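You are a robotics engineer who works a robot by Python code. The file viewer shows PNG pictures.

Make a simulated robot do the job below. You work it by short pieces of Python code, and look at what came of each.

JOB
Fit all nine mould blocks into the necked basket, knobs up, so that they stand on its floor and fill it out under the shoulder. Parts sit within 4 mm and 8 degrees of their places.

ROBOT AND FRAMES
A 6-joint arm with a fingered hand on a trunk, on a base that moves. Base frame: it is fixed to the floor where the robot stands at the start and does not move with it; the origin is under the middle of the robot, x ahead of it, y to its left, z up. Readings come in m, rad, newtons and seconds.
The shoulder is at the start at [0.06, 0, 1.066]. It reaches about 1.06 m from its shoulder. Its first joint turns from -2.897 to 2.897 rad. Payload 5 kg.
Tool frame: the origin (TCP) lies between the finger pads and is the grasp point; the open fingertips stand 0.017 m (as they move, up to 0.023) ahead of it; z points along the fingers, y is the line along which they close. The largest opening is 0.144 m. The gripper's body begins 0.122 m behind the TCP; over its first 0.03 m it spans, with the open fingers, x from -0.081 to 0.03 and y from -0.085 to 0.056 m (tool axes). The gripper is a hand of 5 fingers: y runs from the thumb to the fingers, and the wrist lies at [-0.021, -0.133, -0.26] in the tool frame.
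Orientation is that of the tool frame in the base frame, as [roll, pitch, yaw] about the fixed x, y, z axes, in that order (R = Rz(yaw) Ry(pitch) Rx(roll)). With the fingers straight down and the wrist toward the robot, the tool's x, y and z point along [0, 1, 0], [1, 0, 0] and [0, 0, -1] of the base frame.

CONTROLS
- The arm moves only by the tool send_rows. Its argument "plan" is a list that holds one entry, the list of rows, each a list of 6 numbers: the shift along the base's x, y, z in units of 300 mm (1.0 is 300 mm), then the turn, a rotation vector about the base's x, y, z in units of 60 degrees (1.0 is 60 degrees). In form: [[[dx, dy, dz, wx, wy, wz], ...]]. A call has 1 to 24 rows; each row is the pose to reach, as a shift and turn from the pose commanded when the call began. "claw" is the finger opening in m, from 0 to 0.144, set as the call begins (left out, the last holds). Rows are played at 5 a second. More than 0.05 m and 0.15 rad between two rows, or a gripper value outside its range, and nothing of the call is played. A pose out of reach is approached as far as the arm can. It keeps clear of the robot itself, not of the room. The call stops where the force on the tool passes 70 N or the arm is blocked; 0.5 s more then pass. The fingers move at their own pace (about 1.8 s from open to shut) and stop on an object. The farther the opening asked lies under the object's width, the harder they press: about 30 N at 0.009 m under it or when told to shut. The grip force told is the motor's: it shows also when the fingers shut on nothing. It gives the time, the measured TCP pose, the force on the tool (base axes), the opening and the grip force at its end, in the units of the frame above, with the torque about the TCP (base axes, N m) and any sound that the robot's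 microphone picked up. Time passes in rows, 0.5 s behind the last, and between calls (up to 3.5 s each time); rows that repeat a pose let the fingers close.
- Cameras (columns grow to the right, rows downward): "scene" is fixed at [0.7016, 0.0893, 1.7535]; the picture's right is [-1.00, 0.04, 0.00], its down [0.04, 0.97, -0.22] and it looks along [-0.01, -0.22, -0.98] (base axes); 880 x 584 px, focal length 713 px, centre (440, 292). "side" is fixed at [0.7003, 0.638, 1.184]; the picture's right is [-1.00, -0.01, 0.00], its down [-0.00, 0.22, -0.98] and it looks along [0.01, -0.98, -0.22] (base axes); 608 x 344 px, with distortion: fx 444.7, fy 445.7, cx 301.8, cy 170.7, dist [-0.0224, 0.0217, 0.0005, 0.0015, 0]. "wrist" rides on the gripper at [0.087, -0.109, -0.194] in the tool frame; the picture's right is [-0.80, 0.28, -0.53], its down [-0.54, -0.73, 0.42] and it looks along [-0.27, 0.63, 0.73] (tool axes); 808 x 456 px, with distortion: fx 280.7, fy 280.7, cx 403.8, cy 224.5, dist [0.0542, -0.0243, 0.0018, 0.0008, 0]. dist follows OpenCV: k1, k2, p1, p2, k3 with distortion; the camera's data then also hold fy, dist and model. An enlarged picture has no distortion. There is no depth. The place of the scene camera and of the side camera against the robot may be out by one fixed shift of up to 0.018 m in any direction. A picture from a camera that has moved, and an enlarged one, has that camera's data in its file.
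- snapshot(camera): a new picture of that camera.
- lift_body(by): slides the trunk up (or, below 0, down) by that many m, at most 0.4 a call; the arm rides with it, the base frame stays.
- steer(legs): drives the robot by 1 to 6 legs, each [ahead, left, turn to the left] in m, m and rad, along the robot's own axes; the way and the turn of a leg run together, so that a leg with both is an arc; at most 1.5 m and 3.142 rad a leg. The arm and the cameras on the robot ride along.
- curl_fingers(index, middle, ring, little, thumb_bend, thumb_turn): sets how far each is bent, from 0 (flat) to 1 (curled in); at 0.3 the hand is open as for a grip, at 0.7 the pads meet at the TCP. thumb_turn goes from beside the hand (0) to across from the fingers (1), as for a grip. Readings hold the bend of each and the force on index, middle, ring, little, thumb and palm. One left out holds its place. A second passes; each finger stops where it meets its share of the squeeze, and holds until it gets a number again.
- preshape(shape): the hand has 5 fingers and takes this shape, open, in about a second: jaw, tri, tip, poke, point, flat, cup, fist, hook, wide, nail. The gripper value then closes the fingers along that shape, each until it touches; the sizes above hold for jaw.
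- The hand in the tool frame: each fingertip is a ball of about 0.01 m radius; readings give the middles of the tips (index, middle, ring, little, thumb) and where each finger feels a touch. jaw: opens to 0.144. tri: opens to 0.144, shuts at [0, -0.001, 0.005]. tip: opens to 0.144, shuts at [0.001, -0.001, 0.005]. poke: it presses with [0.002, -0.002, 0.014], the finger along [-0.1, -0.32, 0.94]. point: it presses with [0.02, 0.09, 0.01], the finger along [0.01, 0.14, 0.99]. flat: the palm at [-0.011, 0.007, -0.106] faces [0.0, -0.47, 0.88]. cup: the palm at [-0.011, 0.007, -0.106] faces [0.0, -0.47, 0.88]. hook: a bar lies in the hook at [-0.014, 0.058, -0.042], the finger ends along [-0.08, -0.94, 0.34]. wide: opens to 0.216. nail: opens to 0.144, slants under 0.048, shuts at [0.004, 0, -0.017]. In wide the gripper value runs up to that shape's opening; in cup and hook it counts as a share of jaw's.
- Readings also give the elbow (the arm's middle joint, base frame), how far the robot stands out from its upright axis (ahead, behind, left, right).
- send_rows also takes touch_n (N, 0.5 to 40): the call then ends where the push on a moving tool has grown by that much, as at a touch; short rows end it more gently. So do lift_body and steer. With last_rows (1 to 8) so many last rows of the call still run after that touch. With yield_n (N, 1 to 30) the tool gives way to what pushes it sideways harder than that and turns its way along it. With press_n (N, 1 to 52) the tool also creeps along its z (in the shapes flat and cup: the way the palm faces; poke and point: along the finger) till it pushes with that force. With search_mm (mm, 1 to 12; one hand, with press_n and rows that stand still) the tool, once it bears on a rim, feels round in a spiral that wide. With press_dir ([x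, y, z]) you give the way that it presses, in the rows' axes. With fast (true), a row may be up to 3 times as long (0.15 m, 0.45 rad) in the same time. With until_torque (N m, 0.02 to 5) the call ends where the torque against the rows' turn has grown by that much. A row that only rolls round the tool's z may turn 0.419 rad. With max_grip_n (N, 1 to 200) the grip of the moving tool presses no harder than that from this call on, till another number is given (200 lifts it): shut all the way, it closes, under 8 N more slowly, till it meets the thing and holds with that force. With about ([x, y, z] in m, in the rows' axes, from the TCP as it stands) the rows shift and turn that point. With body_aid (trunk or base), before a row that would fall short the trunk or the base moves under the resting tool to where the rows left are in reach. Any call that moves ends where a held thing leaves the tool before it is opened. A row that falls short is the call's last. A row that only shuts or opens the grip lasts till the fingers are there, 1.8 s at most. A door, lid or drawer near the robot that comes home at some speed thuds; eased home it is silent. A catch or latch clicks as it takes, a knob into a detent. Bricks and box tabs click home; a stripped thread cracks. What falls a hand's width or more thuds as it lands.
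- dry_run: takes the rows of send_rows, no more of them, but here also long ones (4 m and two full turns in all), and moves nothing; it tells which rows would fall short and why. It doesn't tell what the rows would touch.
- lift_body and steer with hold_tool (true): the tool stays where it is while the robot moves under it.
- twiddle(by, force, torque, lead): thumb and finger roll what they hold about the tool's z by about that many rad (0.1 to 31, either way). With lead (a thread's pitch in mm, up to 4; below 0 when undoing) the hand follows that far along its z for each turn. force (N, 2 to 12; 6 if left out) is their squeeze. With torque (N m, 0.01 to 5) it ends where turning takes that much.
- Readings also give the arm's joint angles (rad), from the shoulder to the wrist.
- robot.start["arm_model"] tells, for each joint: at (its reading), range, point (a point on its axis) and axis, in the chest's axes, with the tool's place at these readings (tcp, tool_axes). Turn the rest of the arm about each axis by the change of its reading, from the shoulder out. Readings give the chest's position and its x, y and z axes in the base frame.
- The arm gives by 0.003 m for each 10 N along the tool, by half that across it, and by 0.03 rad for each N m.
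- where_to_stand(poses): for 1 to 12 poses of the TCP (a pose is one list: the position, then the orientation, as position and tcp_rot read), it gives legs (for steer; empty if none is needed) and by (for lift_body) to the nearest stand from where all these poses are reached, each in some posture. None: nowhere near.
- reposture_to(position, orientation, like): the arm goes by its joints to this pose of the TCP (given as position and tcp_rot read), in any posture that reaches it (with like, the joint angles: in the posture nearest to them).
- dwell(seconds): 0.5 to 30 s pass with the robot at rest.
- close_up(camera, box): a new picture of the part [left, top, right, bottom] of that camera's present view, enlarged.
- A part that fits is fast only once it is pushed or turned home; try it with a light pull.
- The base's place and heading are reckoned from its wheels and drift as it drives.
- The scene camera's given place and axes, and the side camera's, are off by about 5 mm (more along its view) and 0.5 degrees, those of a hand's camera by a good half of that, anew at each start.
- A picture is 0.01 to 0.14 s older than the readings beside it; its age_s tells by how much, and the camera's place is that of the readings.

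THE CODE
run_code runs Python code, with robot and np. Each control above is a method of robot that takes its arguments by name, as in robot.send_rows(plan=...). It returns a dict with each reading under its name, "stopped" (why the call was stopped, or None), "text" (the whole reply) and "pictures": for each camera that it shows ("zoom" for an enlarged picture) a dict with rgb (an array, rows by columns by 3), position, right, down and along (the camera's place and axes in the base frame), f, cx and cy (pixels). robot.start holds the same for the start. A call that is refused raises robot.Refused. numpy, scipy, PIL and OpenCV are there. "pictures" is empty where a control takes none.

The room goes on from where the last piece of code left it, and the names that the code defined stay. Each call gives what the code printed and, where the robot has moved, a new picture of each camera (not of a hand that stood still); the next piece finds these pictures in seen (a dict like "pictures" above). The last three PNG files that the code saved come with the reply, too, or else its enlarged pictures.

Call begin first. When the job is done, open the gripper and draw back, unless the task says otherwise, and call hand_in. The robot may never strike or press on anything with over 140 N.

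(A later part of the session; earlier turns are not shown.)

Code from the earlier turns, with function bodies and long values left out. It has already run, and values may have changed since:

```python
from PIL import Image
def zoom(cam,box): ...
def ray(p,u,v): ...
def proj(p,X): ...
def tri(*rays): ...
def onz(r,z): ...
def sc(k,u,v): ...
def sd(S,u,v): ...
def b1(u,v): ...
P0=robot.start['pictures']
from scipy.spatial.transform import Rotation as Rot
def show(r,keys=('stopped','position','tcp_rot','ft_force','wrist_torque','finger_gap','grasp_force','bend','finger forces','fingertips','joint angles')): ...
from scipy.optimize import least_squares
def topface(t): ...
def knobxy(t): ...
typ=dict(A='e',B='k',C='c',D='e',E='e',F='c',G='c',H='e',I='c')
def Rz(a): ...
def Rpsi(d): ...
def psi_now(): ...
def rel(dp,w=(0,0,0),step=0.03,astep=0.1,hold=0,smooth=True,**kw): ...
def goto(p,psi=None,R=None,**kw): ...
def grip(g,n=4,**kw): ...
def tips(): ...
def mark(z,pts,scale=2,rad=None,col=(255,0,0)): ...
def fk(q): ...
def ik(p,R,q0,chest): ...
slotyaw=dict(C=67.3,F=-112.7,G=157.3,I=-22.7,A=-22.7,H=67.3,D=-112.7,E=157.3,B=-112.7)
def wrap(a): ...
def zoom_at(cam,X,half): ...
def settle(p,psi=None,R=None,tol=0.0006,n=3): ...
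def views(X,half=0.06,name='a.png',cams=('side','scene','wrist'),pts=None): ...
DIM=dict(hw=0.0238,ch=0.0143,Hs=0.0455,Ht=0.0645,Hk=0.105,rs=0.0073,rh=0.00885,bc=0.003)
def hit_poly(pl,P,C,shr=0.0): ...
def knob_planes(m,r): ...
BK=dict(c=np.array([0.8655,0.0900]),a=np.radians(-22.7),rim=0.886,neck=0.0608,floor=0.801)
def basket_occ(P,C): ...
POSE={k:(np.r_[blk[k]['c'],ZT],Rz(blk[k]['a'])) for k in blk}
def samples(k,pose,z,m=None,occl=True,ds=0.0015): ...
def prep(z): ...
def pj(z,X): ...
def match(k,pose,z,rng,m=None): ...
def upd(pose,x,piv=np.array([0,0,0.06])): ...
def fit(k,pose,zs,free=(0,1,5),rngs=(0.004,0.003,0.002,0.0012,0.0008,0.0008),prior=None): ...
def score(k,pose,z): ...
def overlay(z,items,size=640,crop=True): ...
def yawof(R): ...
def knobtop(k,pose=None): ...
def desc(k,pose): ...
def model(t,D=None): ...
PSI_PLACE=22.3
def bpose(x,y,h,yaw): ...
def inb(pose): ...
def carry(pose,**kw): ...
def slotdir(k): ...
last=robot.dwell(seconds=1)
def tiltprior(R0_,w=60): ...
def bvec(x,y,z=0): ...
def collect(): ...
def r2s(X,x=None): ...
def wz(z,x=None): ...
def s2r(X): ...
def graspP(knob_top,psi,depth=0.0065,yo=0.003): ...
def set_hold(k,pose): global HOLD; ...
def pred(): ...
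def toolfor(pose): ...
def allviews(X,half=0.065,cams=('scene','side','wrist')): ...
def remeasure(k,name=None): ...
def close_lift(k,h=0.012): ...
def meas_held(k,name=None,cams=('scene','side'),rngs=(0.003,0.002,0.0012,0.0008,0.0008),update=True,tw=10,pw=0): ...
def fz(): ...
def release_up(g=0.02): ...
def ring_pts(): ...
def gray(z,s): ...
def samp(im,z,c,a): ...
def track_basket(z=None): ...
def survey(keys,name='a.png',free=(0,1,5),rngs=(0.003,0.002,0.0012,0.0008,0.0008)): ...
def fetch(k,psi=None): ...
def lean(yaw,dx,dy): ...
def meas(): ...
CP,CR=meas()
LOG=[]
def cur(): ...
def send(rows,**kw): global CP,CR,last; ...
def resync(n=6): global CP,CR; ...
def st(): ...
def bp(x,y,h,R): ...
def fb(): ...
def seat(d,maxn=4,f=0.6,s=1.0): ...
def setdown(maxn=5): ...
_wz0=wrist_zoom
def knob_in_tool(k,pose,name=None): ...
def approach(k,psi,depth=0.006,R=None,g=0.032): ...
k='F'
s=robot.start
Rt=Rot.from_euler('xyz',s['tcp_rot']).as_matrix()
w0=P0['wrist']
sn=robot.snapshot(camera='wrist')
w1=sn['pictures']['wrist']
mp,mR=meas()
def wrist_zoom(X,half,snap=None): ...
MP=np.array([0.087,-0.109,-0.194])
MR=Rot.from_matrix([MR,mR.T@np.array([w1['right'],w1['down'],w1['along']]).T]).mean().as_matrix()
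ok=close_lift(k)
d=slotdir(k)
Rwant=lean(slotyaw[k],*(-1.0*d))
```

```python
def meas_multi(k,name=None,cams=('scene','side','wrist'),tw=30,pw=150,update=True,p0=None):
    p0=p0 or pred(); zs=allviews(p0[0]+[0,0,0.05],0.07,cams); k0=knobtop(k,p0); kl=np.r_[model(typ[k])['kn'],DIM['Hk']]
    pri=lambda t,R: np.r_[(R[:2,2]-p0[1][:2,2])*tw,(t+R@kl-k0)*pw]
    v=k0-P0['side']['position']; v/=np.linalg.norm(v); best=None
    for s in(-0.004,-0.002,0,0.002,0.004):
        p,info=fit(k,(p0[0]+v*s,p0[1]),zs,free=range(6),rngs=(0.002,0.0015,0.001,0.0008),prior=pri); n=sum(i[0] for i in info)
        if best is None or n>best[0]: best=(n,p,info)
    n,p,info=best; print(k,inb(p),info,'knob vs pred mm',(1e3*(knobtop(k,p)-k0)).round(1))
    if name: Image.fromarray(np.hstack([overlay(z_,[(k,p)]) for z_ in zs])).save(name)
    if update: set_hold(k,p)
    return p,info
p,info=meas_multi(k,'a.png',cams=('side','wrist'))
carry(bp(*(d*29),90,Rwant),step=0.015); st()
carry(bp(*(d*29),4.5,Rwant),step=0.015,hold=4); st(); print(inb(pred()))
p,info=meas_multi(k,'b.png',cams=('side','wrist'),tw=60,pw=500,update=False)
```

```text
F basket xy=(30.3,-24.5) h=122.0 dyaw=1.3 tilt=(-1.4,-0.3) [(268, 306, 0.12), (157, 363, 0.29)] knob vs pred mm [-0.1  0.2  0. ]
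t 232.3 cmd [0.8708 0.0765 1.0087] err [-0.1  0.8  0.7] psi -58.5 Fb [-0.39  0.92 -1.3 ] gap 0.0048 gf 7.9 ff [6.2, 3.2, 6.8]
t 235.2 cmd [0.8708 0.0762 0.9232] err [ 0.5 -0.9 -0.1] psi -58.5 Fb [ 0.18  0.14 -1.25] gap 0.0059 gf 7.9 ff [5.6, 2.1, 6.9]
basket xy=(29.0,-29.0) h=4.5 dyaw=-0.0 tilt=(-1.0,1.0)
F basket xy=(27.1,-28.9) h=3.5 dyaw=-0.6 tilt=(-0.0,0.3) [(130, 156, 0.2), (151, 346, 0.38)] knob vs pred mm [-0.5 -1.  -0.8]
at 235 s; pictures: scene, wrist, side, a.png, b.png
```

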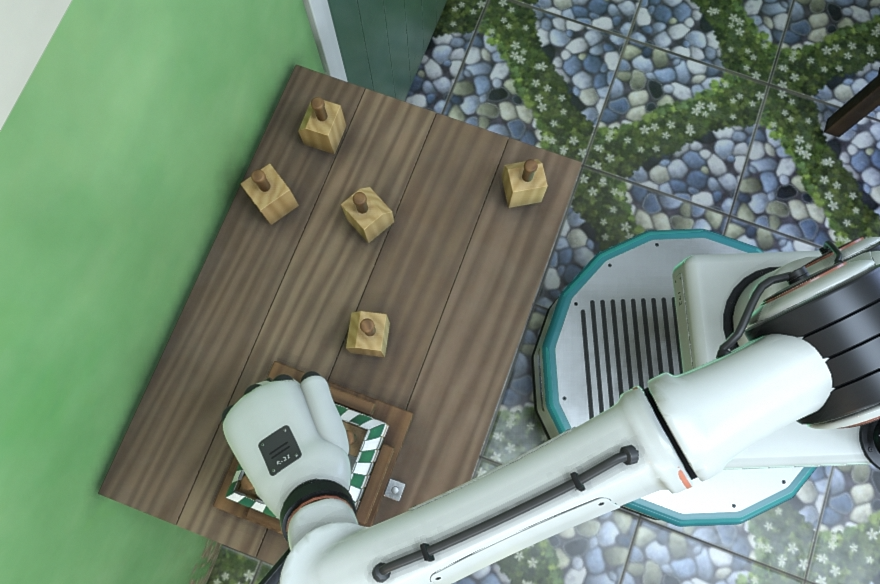

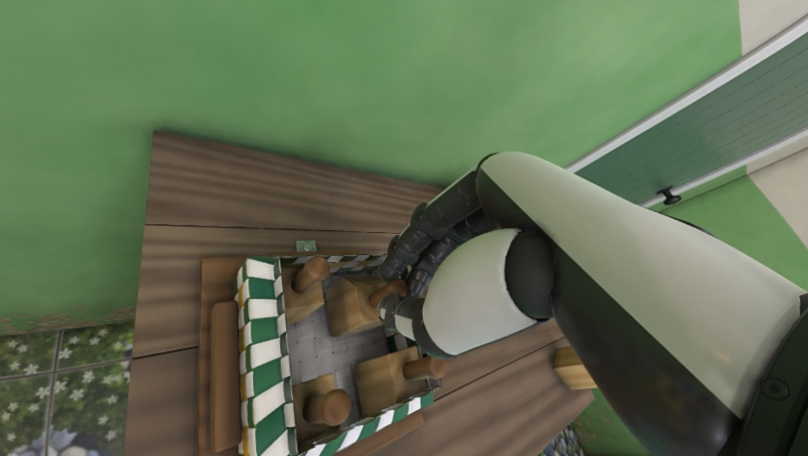

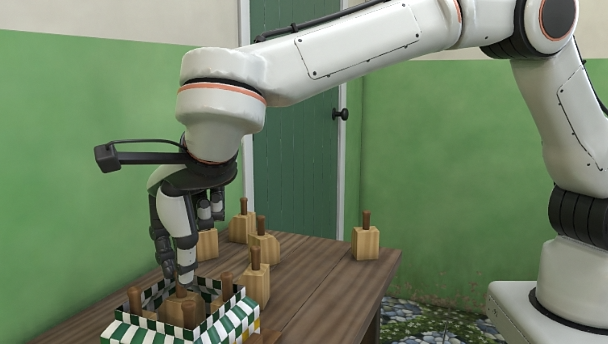

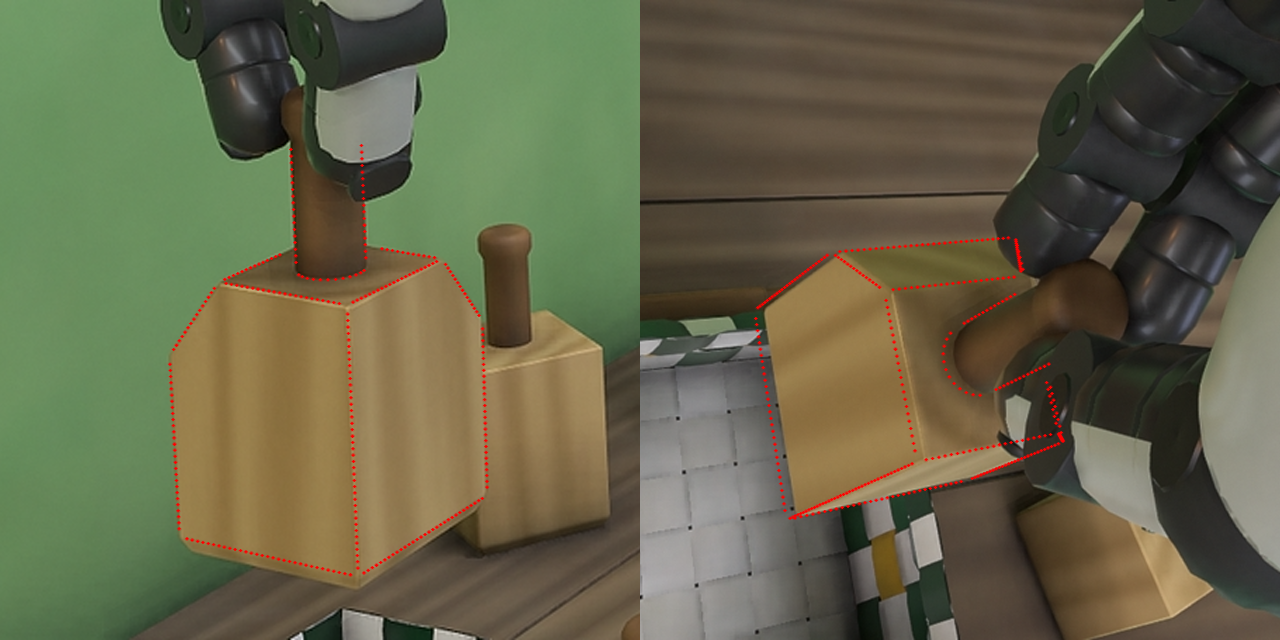

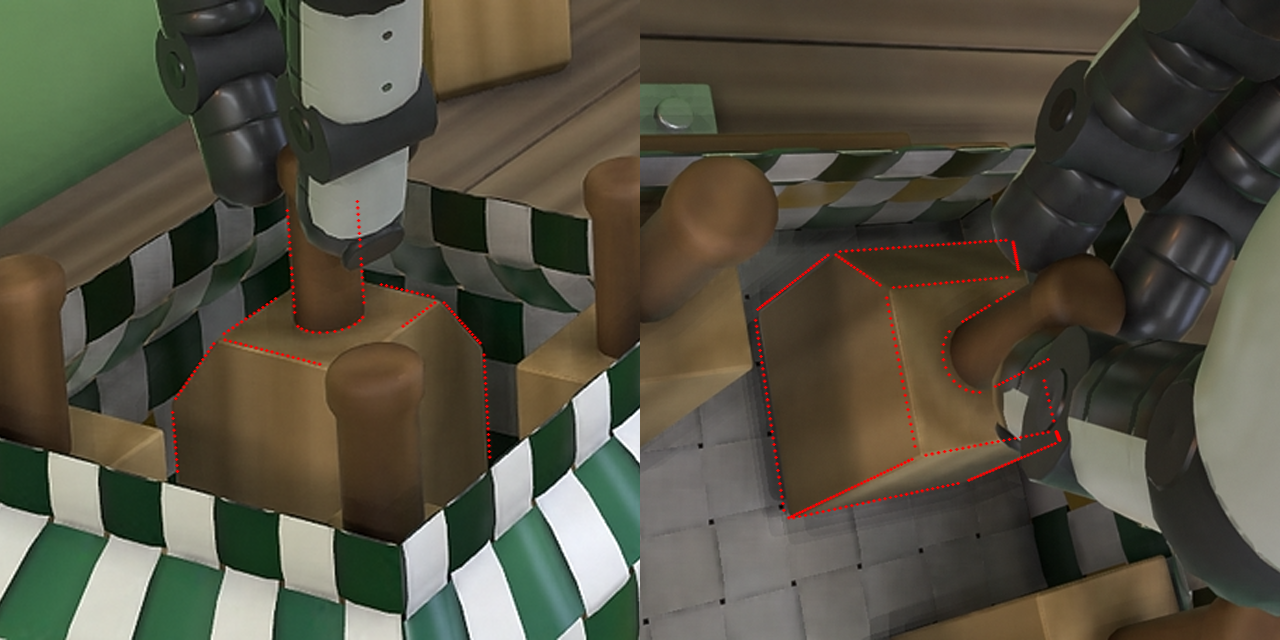

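```python
set_hold(k,p)
def find_floor(R,xy,h0=1.5,maxn=7):
    carry(bp(*xy,h0,R),step=0.005,hold=5); st()
    for i in range(maxn):
        if fz()>-0.1: break
        rel([0,0,-0.0007],hold=5); st()
    t=pred()[0]; h=(t[2]-BK['floor'])*1e3; print('floor at predicted h',round(h,1)); return h
hf=find_floor(Rwant,d*34)
rel([0,0,0.0017],hold=5); st()
carry(bp(*(d*47),hf+1.7,Rwant),step=0.005,hold=5,touch_n=3); st()
seat(d,maxn=7); print(inb(pred()))
```

```text
t 237.1 cmd [0.874  0.0706 0.921 ] err [-0.5 -1.4  0.4] psi -57.8 Fb [ 0.05  0.   -0.74] gap 0.0052 gf 8.4 ff [5.2, 2.4, 6.7]
t 238.4 cmd [0.874  0.0706 0.9203] err [-1.1 -2.1  0.9] psi -57.8 Fb [ 0.31 -0.18  1.5 ] gap 0.0047 gf 7.5 ff [5.7, 2.9, 7.1]
floor at predicted h 0.8
t 239.7 cmd [0.874  0.0706 0.922 ] err [ 0.1 -1.4 -0.2] psi -57.8 Fb [-0.09  0.01 -0.7 ] gap 0.0047 gf 8.3 ff [5.2, 2.4, 6.5]
t 242.3 cmd [0.8811 0.0536 0.922 ] err [ 0.3 -0.4  0.9] psi -57.8 Fb [ 0.35 -0.18 -0.7 ] gap 0.0049 gf 8.4 ff [6.9, 4.1, 6.8]
t 243.6 cmd [0.8816 0.0523 0.922 ] err [ 0.2 -0.2  0.8] psi -57.8 Fb [ 0.05 -0.01 -0.73] gap 0.0057 gf 8.0 ff [5.4, 3.7, 6.7]
t 244.9 cmd [0.8822 0.051  0.922 ] err [ 0.8 -2.   0.5] psi -57.8 Fb [ 0.15  0.3  -0.71] gap 0.0071 gf 8.3 ff [7.0, 4.0, 7.1]
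t 246.2 cmd [0.8827 0.0497 0.922 ] err [ 1.  -0.3  0.5] psi -57.8 Fb [ 0.02 -0.   -1.06] gap 0.0071 gf 8.2 ff [6.8, 3.9, 7.1]
t 247.5 cmd [0.8832 0.0484 0.922 ] err [ 0.3  0.4 -0. ] psi -57.8 Fb [ 0.17  0.44 -0.71] gap 0.0071 gf 7.7 ff [6.7, 3.7, 7.2]
t 248.8 cmd [0.8838 0.0471 0.922 ] err [ 0.3 -0.2 -0.3] psi -57.8 Fb [-0.01  0.75 -0.48] gap 0.0071 gf 8.7 ff [6.5, 3.5, 7.3]
t 250.1 cmd [0.8847 0.0467 0.922 ] err [-1.4 -2.2  0.1] psi -57.8 Fb [-0.69  0.63 -0.3 ] gap 0.0071 gf 8.1 ff [6.1, 2.0, 7.8]
basket xy=(53.0,-52.0) h=2.5 dyaw=-0.0 tilt=(-1.0,1.0)
at 250 s; pictures: scene, wrist, side
```

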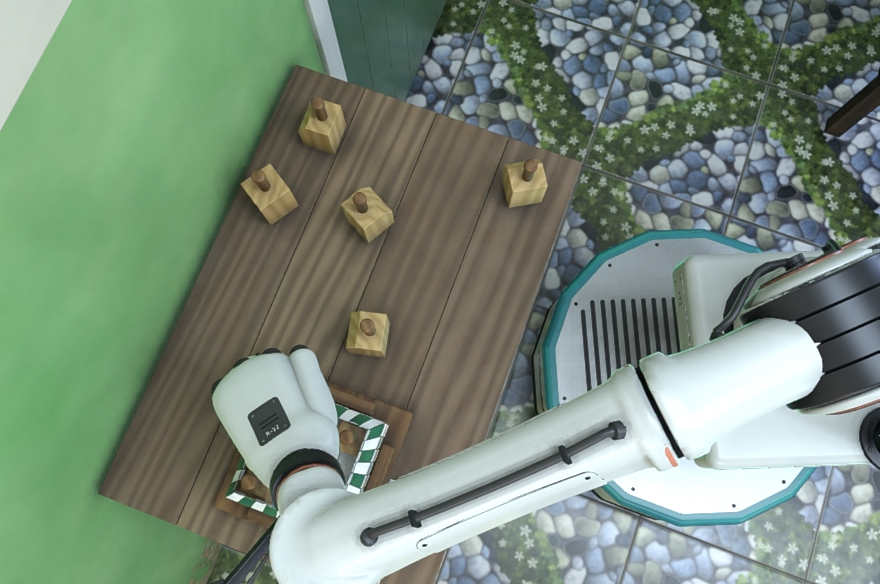

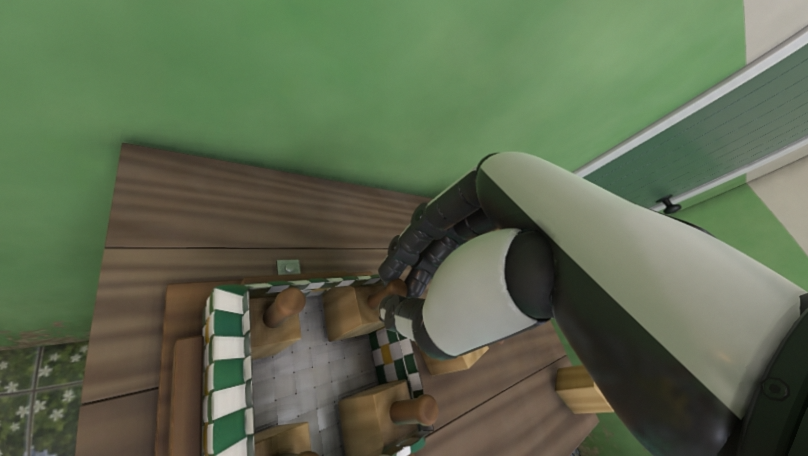

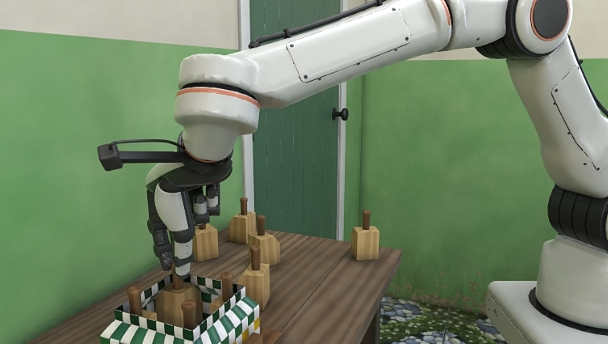

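```python
rel([0,0,-0.0009],hold=5); st()
setdown()
release_up()
goto([0.80,-0.10,1.02],-20,hold=1); goto([0.80,-0.20,1.02],20,hold=2); st()
POSE[k]=bpose(*(d*49.5),0,slotyaw[k])
zs=survey('GICF')
```

```text
t 251.4 cmd [0.8847 0.0467 0.9211] err [-0.9 -0.1 -0.7] psi -57.8 Fb [-0.94  0.74  0.52] gap 0.0071 gf 6.9 ff [6.1, 2.1, 7.9]
t 253.6 cmd [0.8847 0.0467 0.9211] err [-0.9 -0.3 -0.7] psi -57.8 Fb [-0.15  0.23  0.13] gap 0.0187 gf 0.0 ff [0.0, 0.0, 0.0]
t 263.0 cmd [ 0.8  -0.2   1.02] err [ 1.5  0.1 -1.1] psi 20.0 Fb [-0.   -0.34 -0.15] gap 0.0187 gf 0.2 ff [0.0, 0.0, 0.1]
basket shift mm [0.7 0.5] yaw -22.70 res 0.25
G basket xy=(-49.1,-49.4) h=0.0 dyaw=0.1 tilt=(0.0,0.0) [(53, 56, 0.03), (47, 69, 0.22)]
I basket xy=(50.0,48.3) h=0.0 dyaw=0.9 tilt=(0.0,0.0) [(128, 190, 0.26), (23, 56, 0.43)]
C basket xy=(-49.3,49.4) h=0.0 dyaw=-0.9 tilt=(0.0,0.0) [(128, 133, 0.09), (18, 24, 0.32)]
F basket xy=(50.0,-48.6) h=0.0 dyaw=0.6 tilt=(0.0,0.0) [(129, 147, 0.18), (92, 193, 0.41)]
at 263 s; pictures: scene, wrist, side, a.png
```

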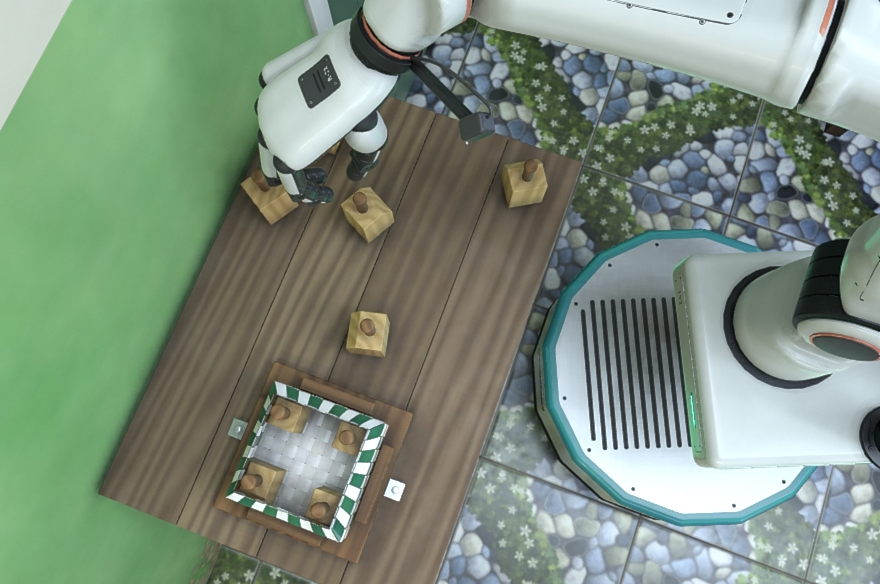

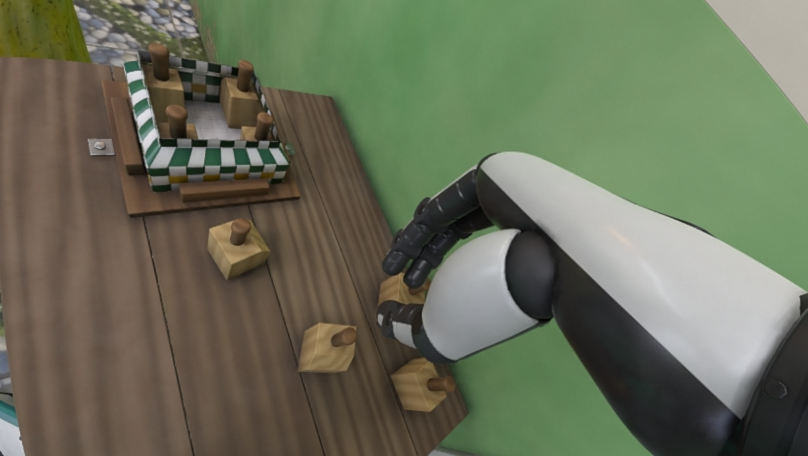

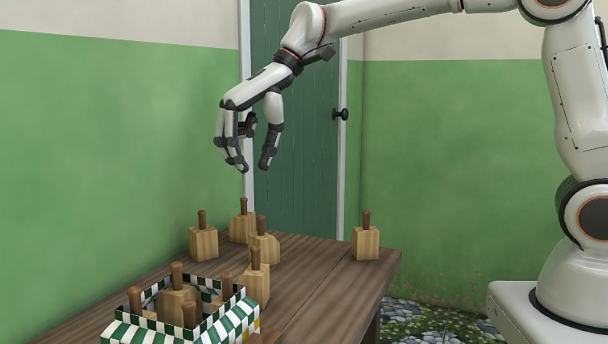

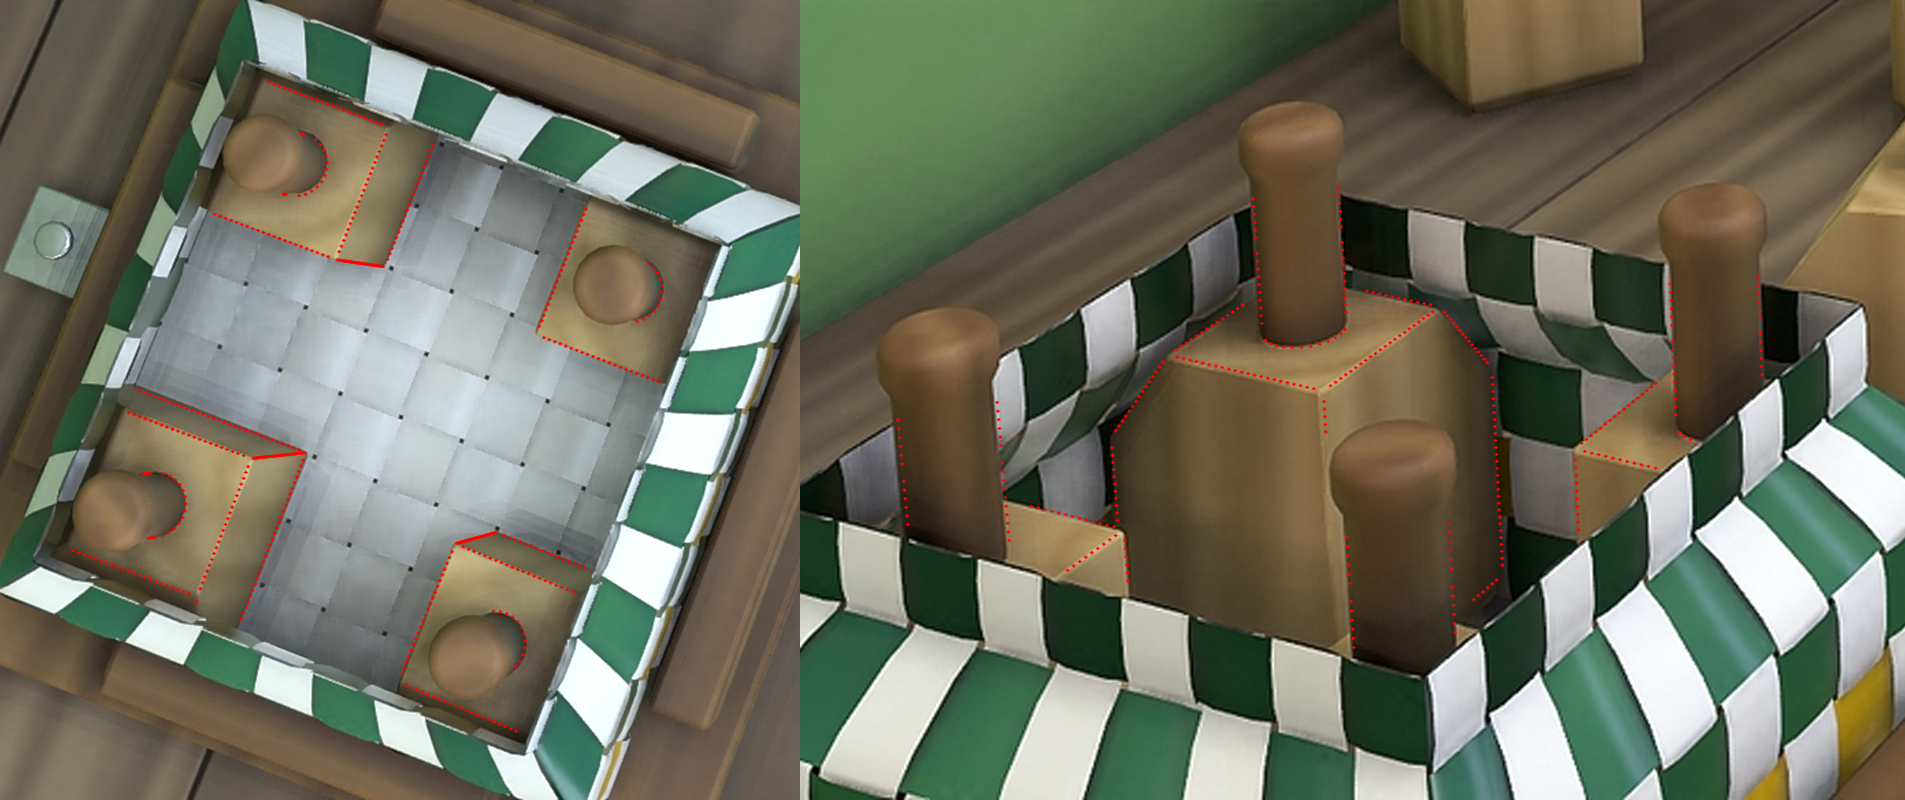

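```python
def fetch(k,psi=None,g=0.032):
    psi=PSI_PLACE-wrap(slotyaw[k]-yawof(POSE[k][1])) if psi is None else psi; print('psi',psi)
    tg=approach(k,psi,g=g)
    if tg is None: return False
    if not close_lift(k): print('no grip'); return False
    rel([0,0,0.12],step=0.025)
    goto([0.86,-0.07,1.04],PSI_PLACE,step=0.025,astep=0.08,hold=3); st()
    p,info=meas_held(k,'a.png',rngs=(0.005,0.004,0.003,0.002,0.0012,0.0008,0.0008))
    return True
def remeasure(k,name=None):
    zs=allviews(POSE[k][0]+[0,0,0.05],cams=('scene','side'))
    p,info=fit(k,POSE[k],zs,free=(0,1,5),rngs=(0.003,0.002,0.0012,0.0008)); print(desc(k,p),info,'moved mm %.1f'%(1e3*np.linalg.norm(p[0]-POSE[k][0])))
    if name: Image.fromarray(np.hstack([overlay(z_,[(k,p)]) for z_ in zs])).save(name)
    return p,info
print((np.mean(LOG[-25:],0)*1e3).round(1))
k='A'; ok=fetch(k)
```

```text
[-0.1 -0.6  0.3  2.1 -2.1 -2.4]
psi 22.87398824177875
A t=[ 0.8512 -0.3702  0.788 ] yaw=-22.0 tilt=(0.0,0.0) knob=[ 0.8453 -0.3678  0.893 ] [(298, 338, 0.18), (168, 285, 0.38)] moved mm 0.0
t 269.0 cmd [ 0.8427 -0.354   0.9051] err [ 1.1 -1.6  0.4] psi 22.9 Fb [0.25 0.09 0.12] gap 0.0299 gf 0.1 ff [0.0, 0.1, 0.1]
knob in tool [2.1428 1.3472 5.5066] [(152, 285, 0.28)]
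knob in tool [0.3735 0.6071 5.5062] [(154, 286, 0.29)]
t 272.5 cmd [ 0.8425 -0.3521  0.9051] err [ 1.3 -0.7  0.4] psi 22.9 Fb [-0.05 -0.17  0.25] gap 0.0054 gf 7.2 ff [5.0, 3.8, 7.5]
[[0.0074, 0.0057, 0.0068], [-0.0064, 0.0063, 0.006], None, None, [-0.0003, -0.0079, 0.0067]]
A basket xy=(163.8,-429.9) h=-16.5 dyaw=2.6 tilt=(0.8,0.1) [(249, 340, 0.22), (181, 284, 0.29)] knob vs pred mm [ 1.3 -0.2  0.4]
t 274.0 cmd [ 0.8425 -0.3521  0.9171] err [-0.1 -0.2  1.8] psi 22.9 Fb [ 0.27  0.09 -0.79] gap 0.0052 gf 8.5 ff [5.6, 3.1, 8.0]
t 281.0 cmd [ 0.86 -0.07  1.04] err [ 0.6 -0.2  2. ] psi 22.3 Fb [-0.13 -0.12 -0.87] gap 0.0046 gf 8.6 ff [7.2, 4.8, 8.1]
A basket xy=(68.8,-159.2) h=120.3 dyaw=2.5 tilt=(2.2,-1.2) [(234, 348, 0.14), (221, 321, 0.18)] knob vs pred mm [-0.5  1.9  1. ]
at 281 s; pictures: scene, wrist, side, a.png
```

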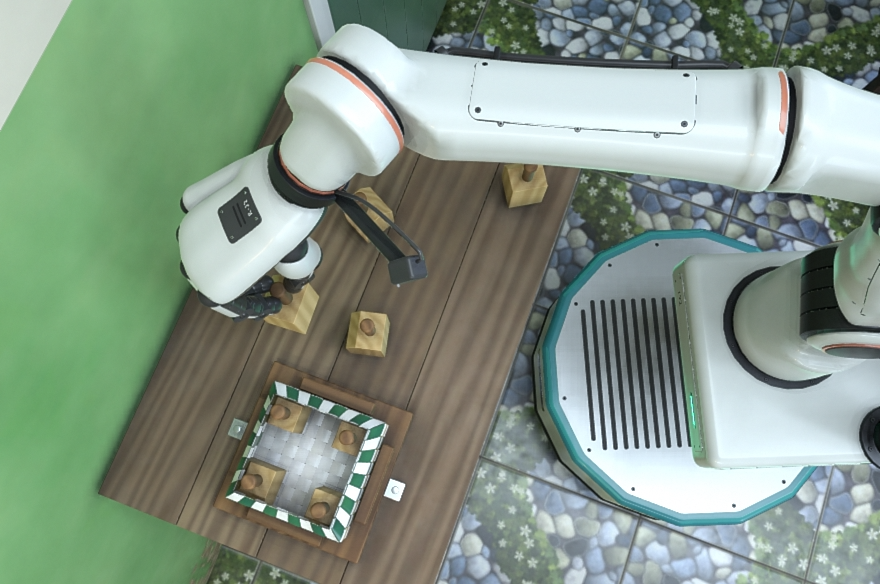

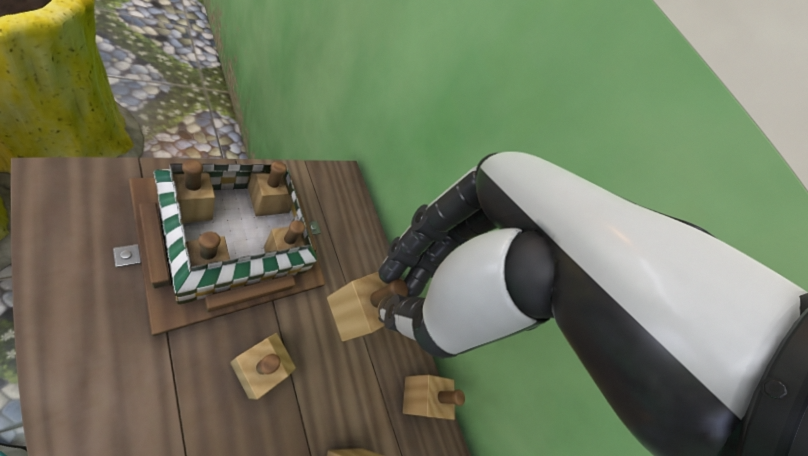

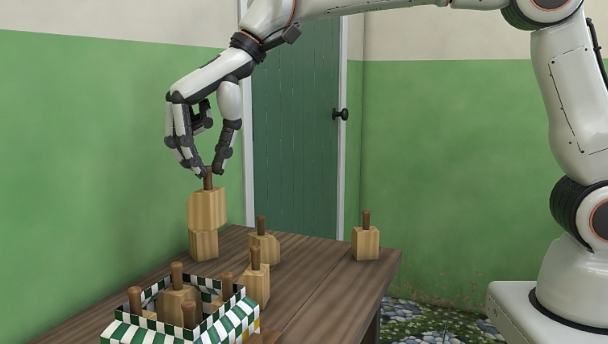

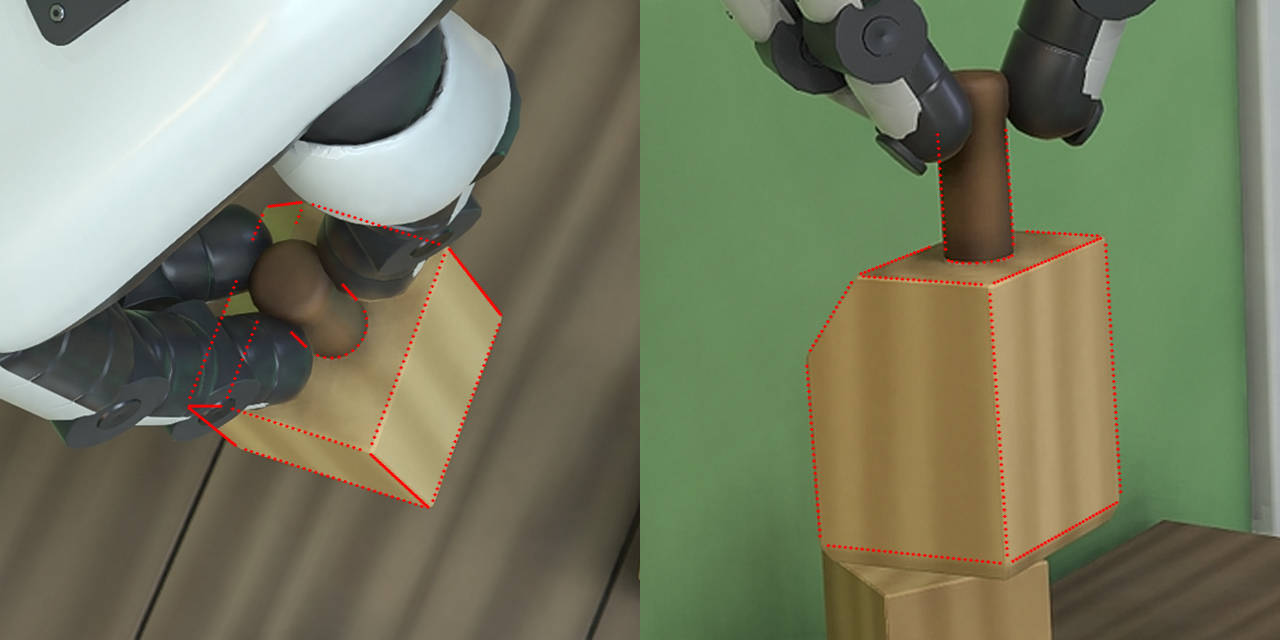

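```python
d=slotdir(k); Rwant=lean(slotyaw[k]+0.3,*(-0.5*d)); print(d)
carry((pred()[0],Rwant),astep=0.04,hold=3)
p,info=meas_held(k)
lat=np.array([0,-0.15])
carry(bp(*(d*28+lat),116,Rwant),step=0.025,hold=3); st()
p,info=meas_held(k,'a.png',tw=30,pw=300)
carry(bp(*(d*28+lat),70,Rwant),step=0.012,hold=3); st()
p,info=meas_held(k,'b.png',tw=30,pw=300)
zs=allviews(p[0]+[0,0,.02],0.08,('wrist',)); Image.fromarray(overlay(zs[0],[(j,POSE[j]) for j in 'AGICF'],900,False)).save('c.png')
```

```text
[ 1. -0.]
A basket xy=(67.6,-159.5) h=119.3 dyaw=0.3 tilt=(-0.1,-0.5) [(197, 352, 0.18), (239, 321, 0.17)] knob vs pred mm [-0.8 -1.1 -0.9]
t 285.6 cmd [0.8802 0.0977 1.0358] err [ 0.3  0.1 -1. ] psi 20.2 Fb [ 0.03  0.15 -0.97] gap 0.0058 gf 8.0 ff [7.7, 4.7, 8.6]
A basket xy=(23.5,1.9) h=115.8 dyaw=0.1 tilt=(0.9,0.3) [(29, 349, 0.09), (264, 321, 0.12)] knob vs pred mm [-0.8  3.3 -0.1]
t 287.6 cmd [0.8811 0.0942 0.9898] err [-1.2 -0.4 -0.7] psi 20.4 Fb [-0.22 -0.09 -1.05] gap 0.0058 gf 7.9 ff [7.7, 4.8, 8.6]
A basket xy=(27.9,-2.5) h=69.5 dyaw=0.0 tilt=(-0.2,0.2) [(15, 343, 0.05), (223, 289, 0.11)] knob vs pred mm [-0.4 -2.1 -0.5]
at 288 s; pictures: scene, wrist, side, a.png, b.png, c.png
```

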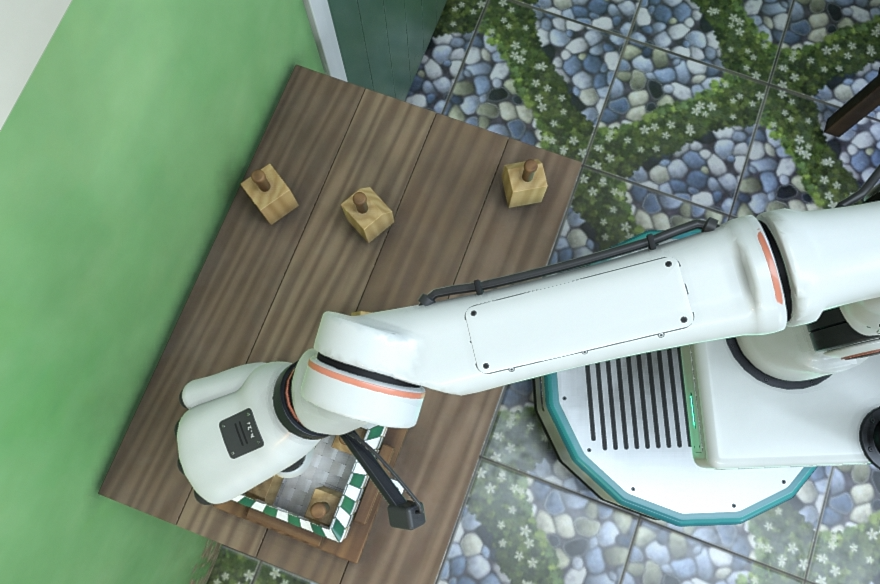

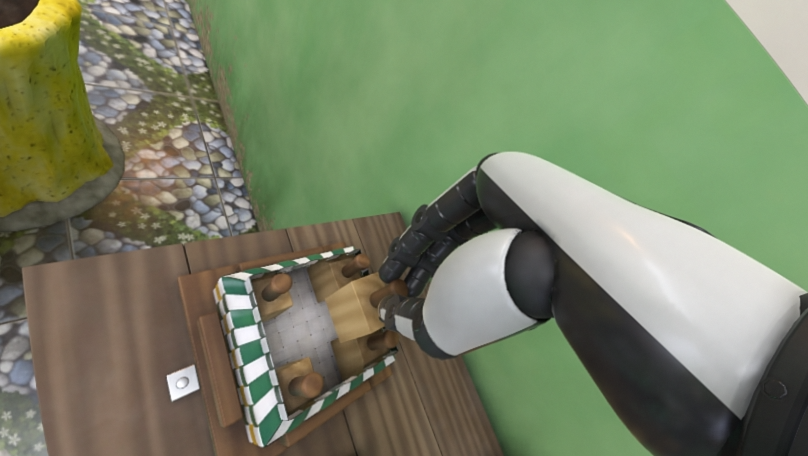

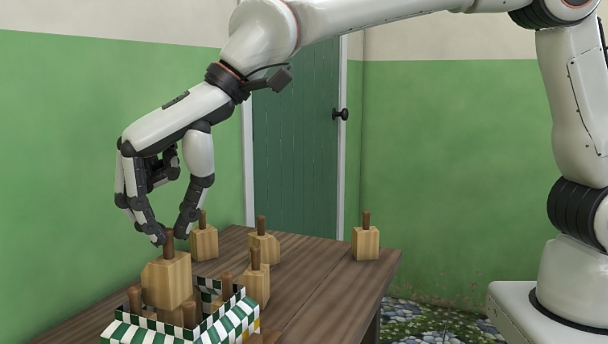

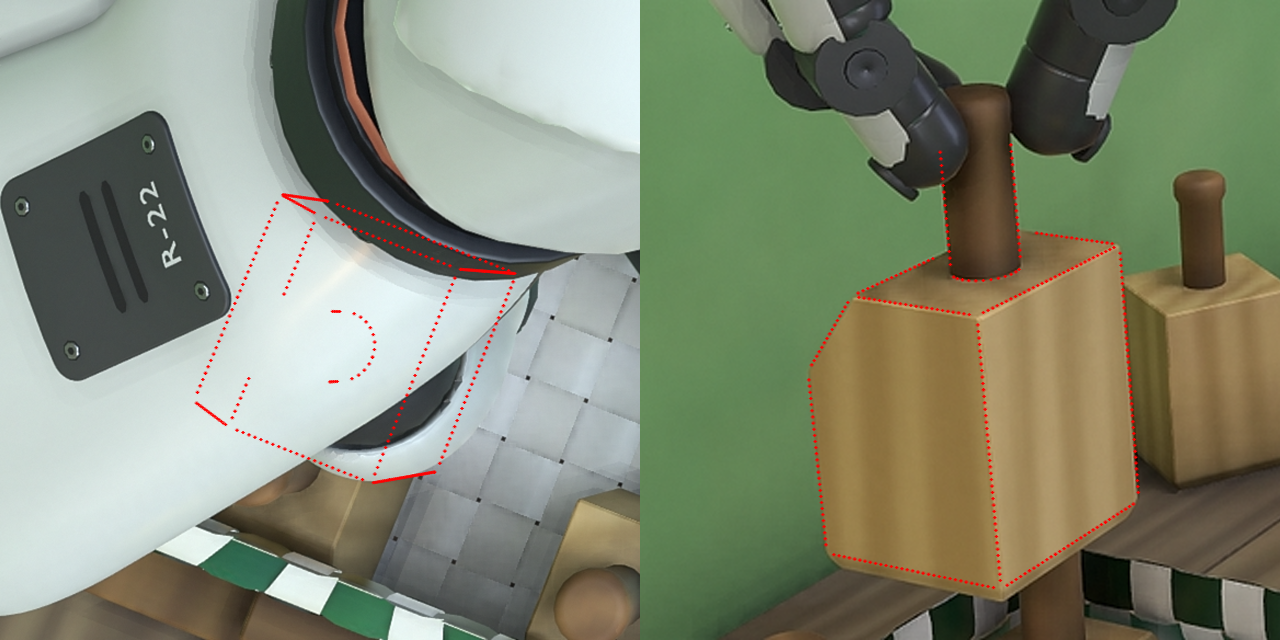

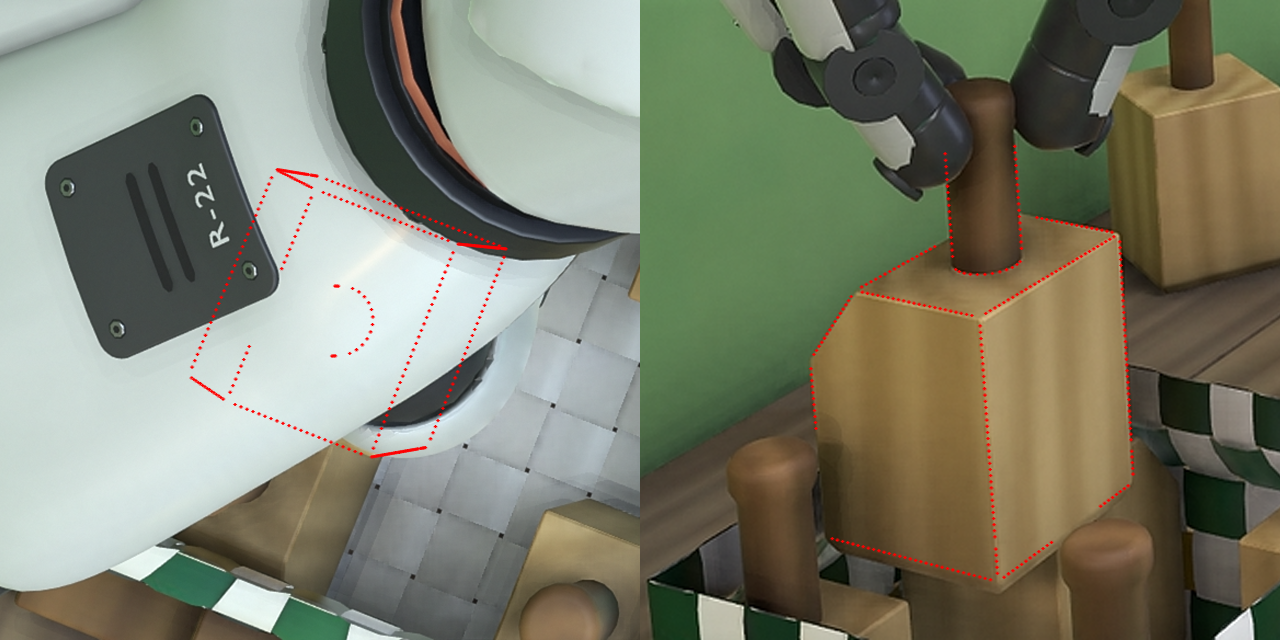

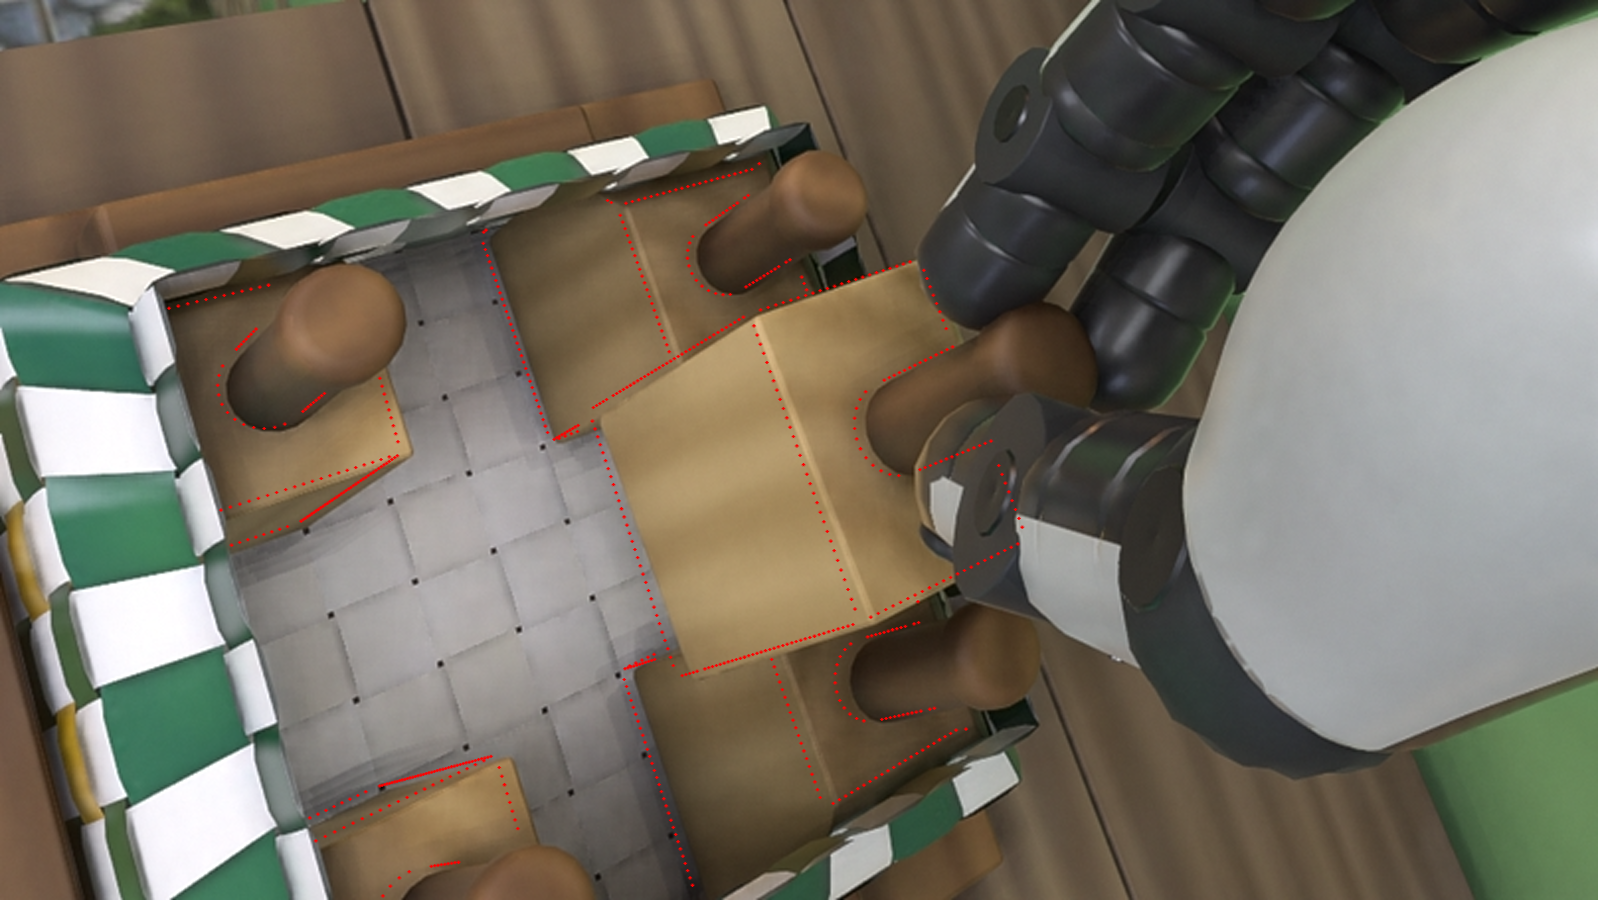

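```python
WADJ=np.zeros(6)
def adj(z,x):
    o=dict(z); Rc=np.array([z['right'],z['down'],z['along']]).T; R=Rc@Rot.from_rotvec(x[3:]).as_matrix()
    o.update(position=z['position']+Rc@x[:3],right=R[:,0],down=R[:,1],along=R[:,2]); return o
def reg(z,keys,x0=None):
    x=(WADJ if x0 is None else x0).copy()
    for rg in (0.003,0.002,0.0015,0.001,0.0008):
        M=[]
        for j in keys:
            m=match(j,POSE[j],adj(z,x),rg)
            if m is not None and len(m['P'])>5: m['X']=m['P']@POSE[j][1].T+POSE[j][0]; M.append(m)
        def res(y,raw=False):
            zz=adj(z,y); e=np.concatenate([((pj(zz,m['X'])-m['q'])*m['n']).sum(1)/m['sc']*1e3 for m in M])
            if raw: return e
            w=np.concatenate([m['w'] for m in M]); c=rg*1e3/3
            return np.r_[np.sign(e)*np.sqrt(w)*c*np.sqrt(np.log1p((e/c)**2)),y[:3]*300,y[3:]*100]
        x=least_squares(res,x,x_scale=[1e-3]*3+[3e-3]*3).x
    e=res(x,True); print('reg',(x*1e3).round(1),(abs(e)<0.4).sum(),len(e),np.median(abs(e)).round(2))
    return adj(z,x),x
def meas_rel(k,keys,name='a.png',tw=30,pw=200,update=True):
    global WADJ
    p0=pred(); POSE[k]=p0; zs=allviews(p0[0]+[0,0,0.05],0.07,('scene','side'))
    zw=allviews(np.r_[(p0[0][:2]+BK['c'])/2,0.87],0.085,('wrist',))[0]
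    zw,x=reg(zw,keys); WADJ=x
    k0=knobtop(k,p0); kl=np.r_[model(typ[k])['kn'],DIM['Hk']]
    pri=lambda t,R: np.r_[(R[:2,2]-p0[1][:2,2])*tw,(t+R@kl-k0)*pw]
    p,info=fit(k,p0,[zs[1],zw],free=range(6),rngs=(0.003,0.002,0.0012,0.0008,0.0008),prior=pri); print(k,inb(p),info,'knob vs pred mm',(1e3*(knobtop(k,p)-k0)).round(1))
    POSE[k]=p
    if update: set_hold(k,p)
    Image.fromarray(np.hstack([overlay(zs[1],[(k,p)],760),overlay(zw,[(j,POSE[j]) for j in keys+k],760,False)[:,150:-150]])).save(name)
    return p
p=meas_rel(k,'GICF')
```

```text
reg [-1.8 -0.1  0.5 -2.   0.9  7.1] 317 462 0.23
A basket xy=(28.4,-3.1) h=69.4 dyaw=0.2 tilt=(-0.7,0.7) [(205, 290, 0.2), (176, 242, 0.23)] knob vs pred mm [-0.1  0.6 -0.1]
at 288 s; pictures: a.png
```

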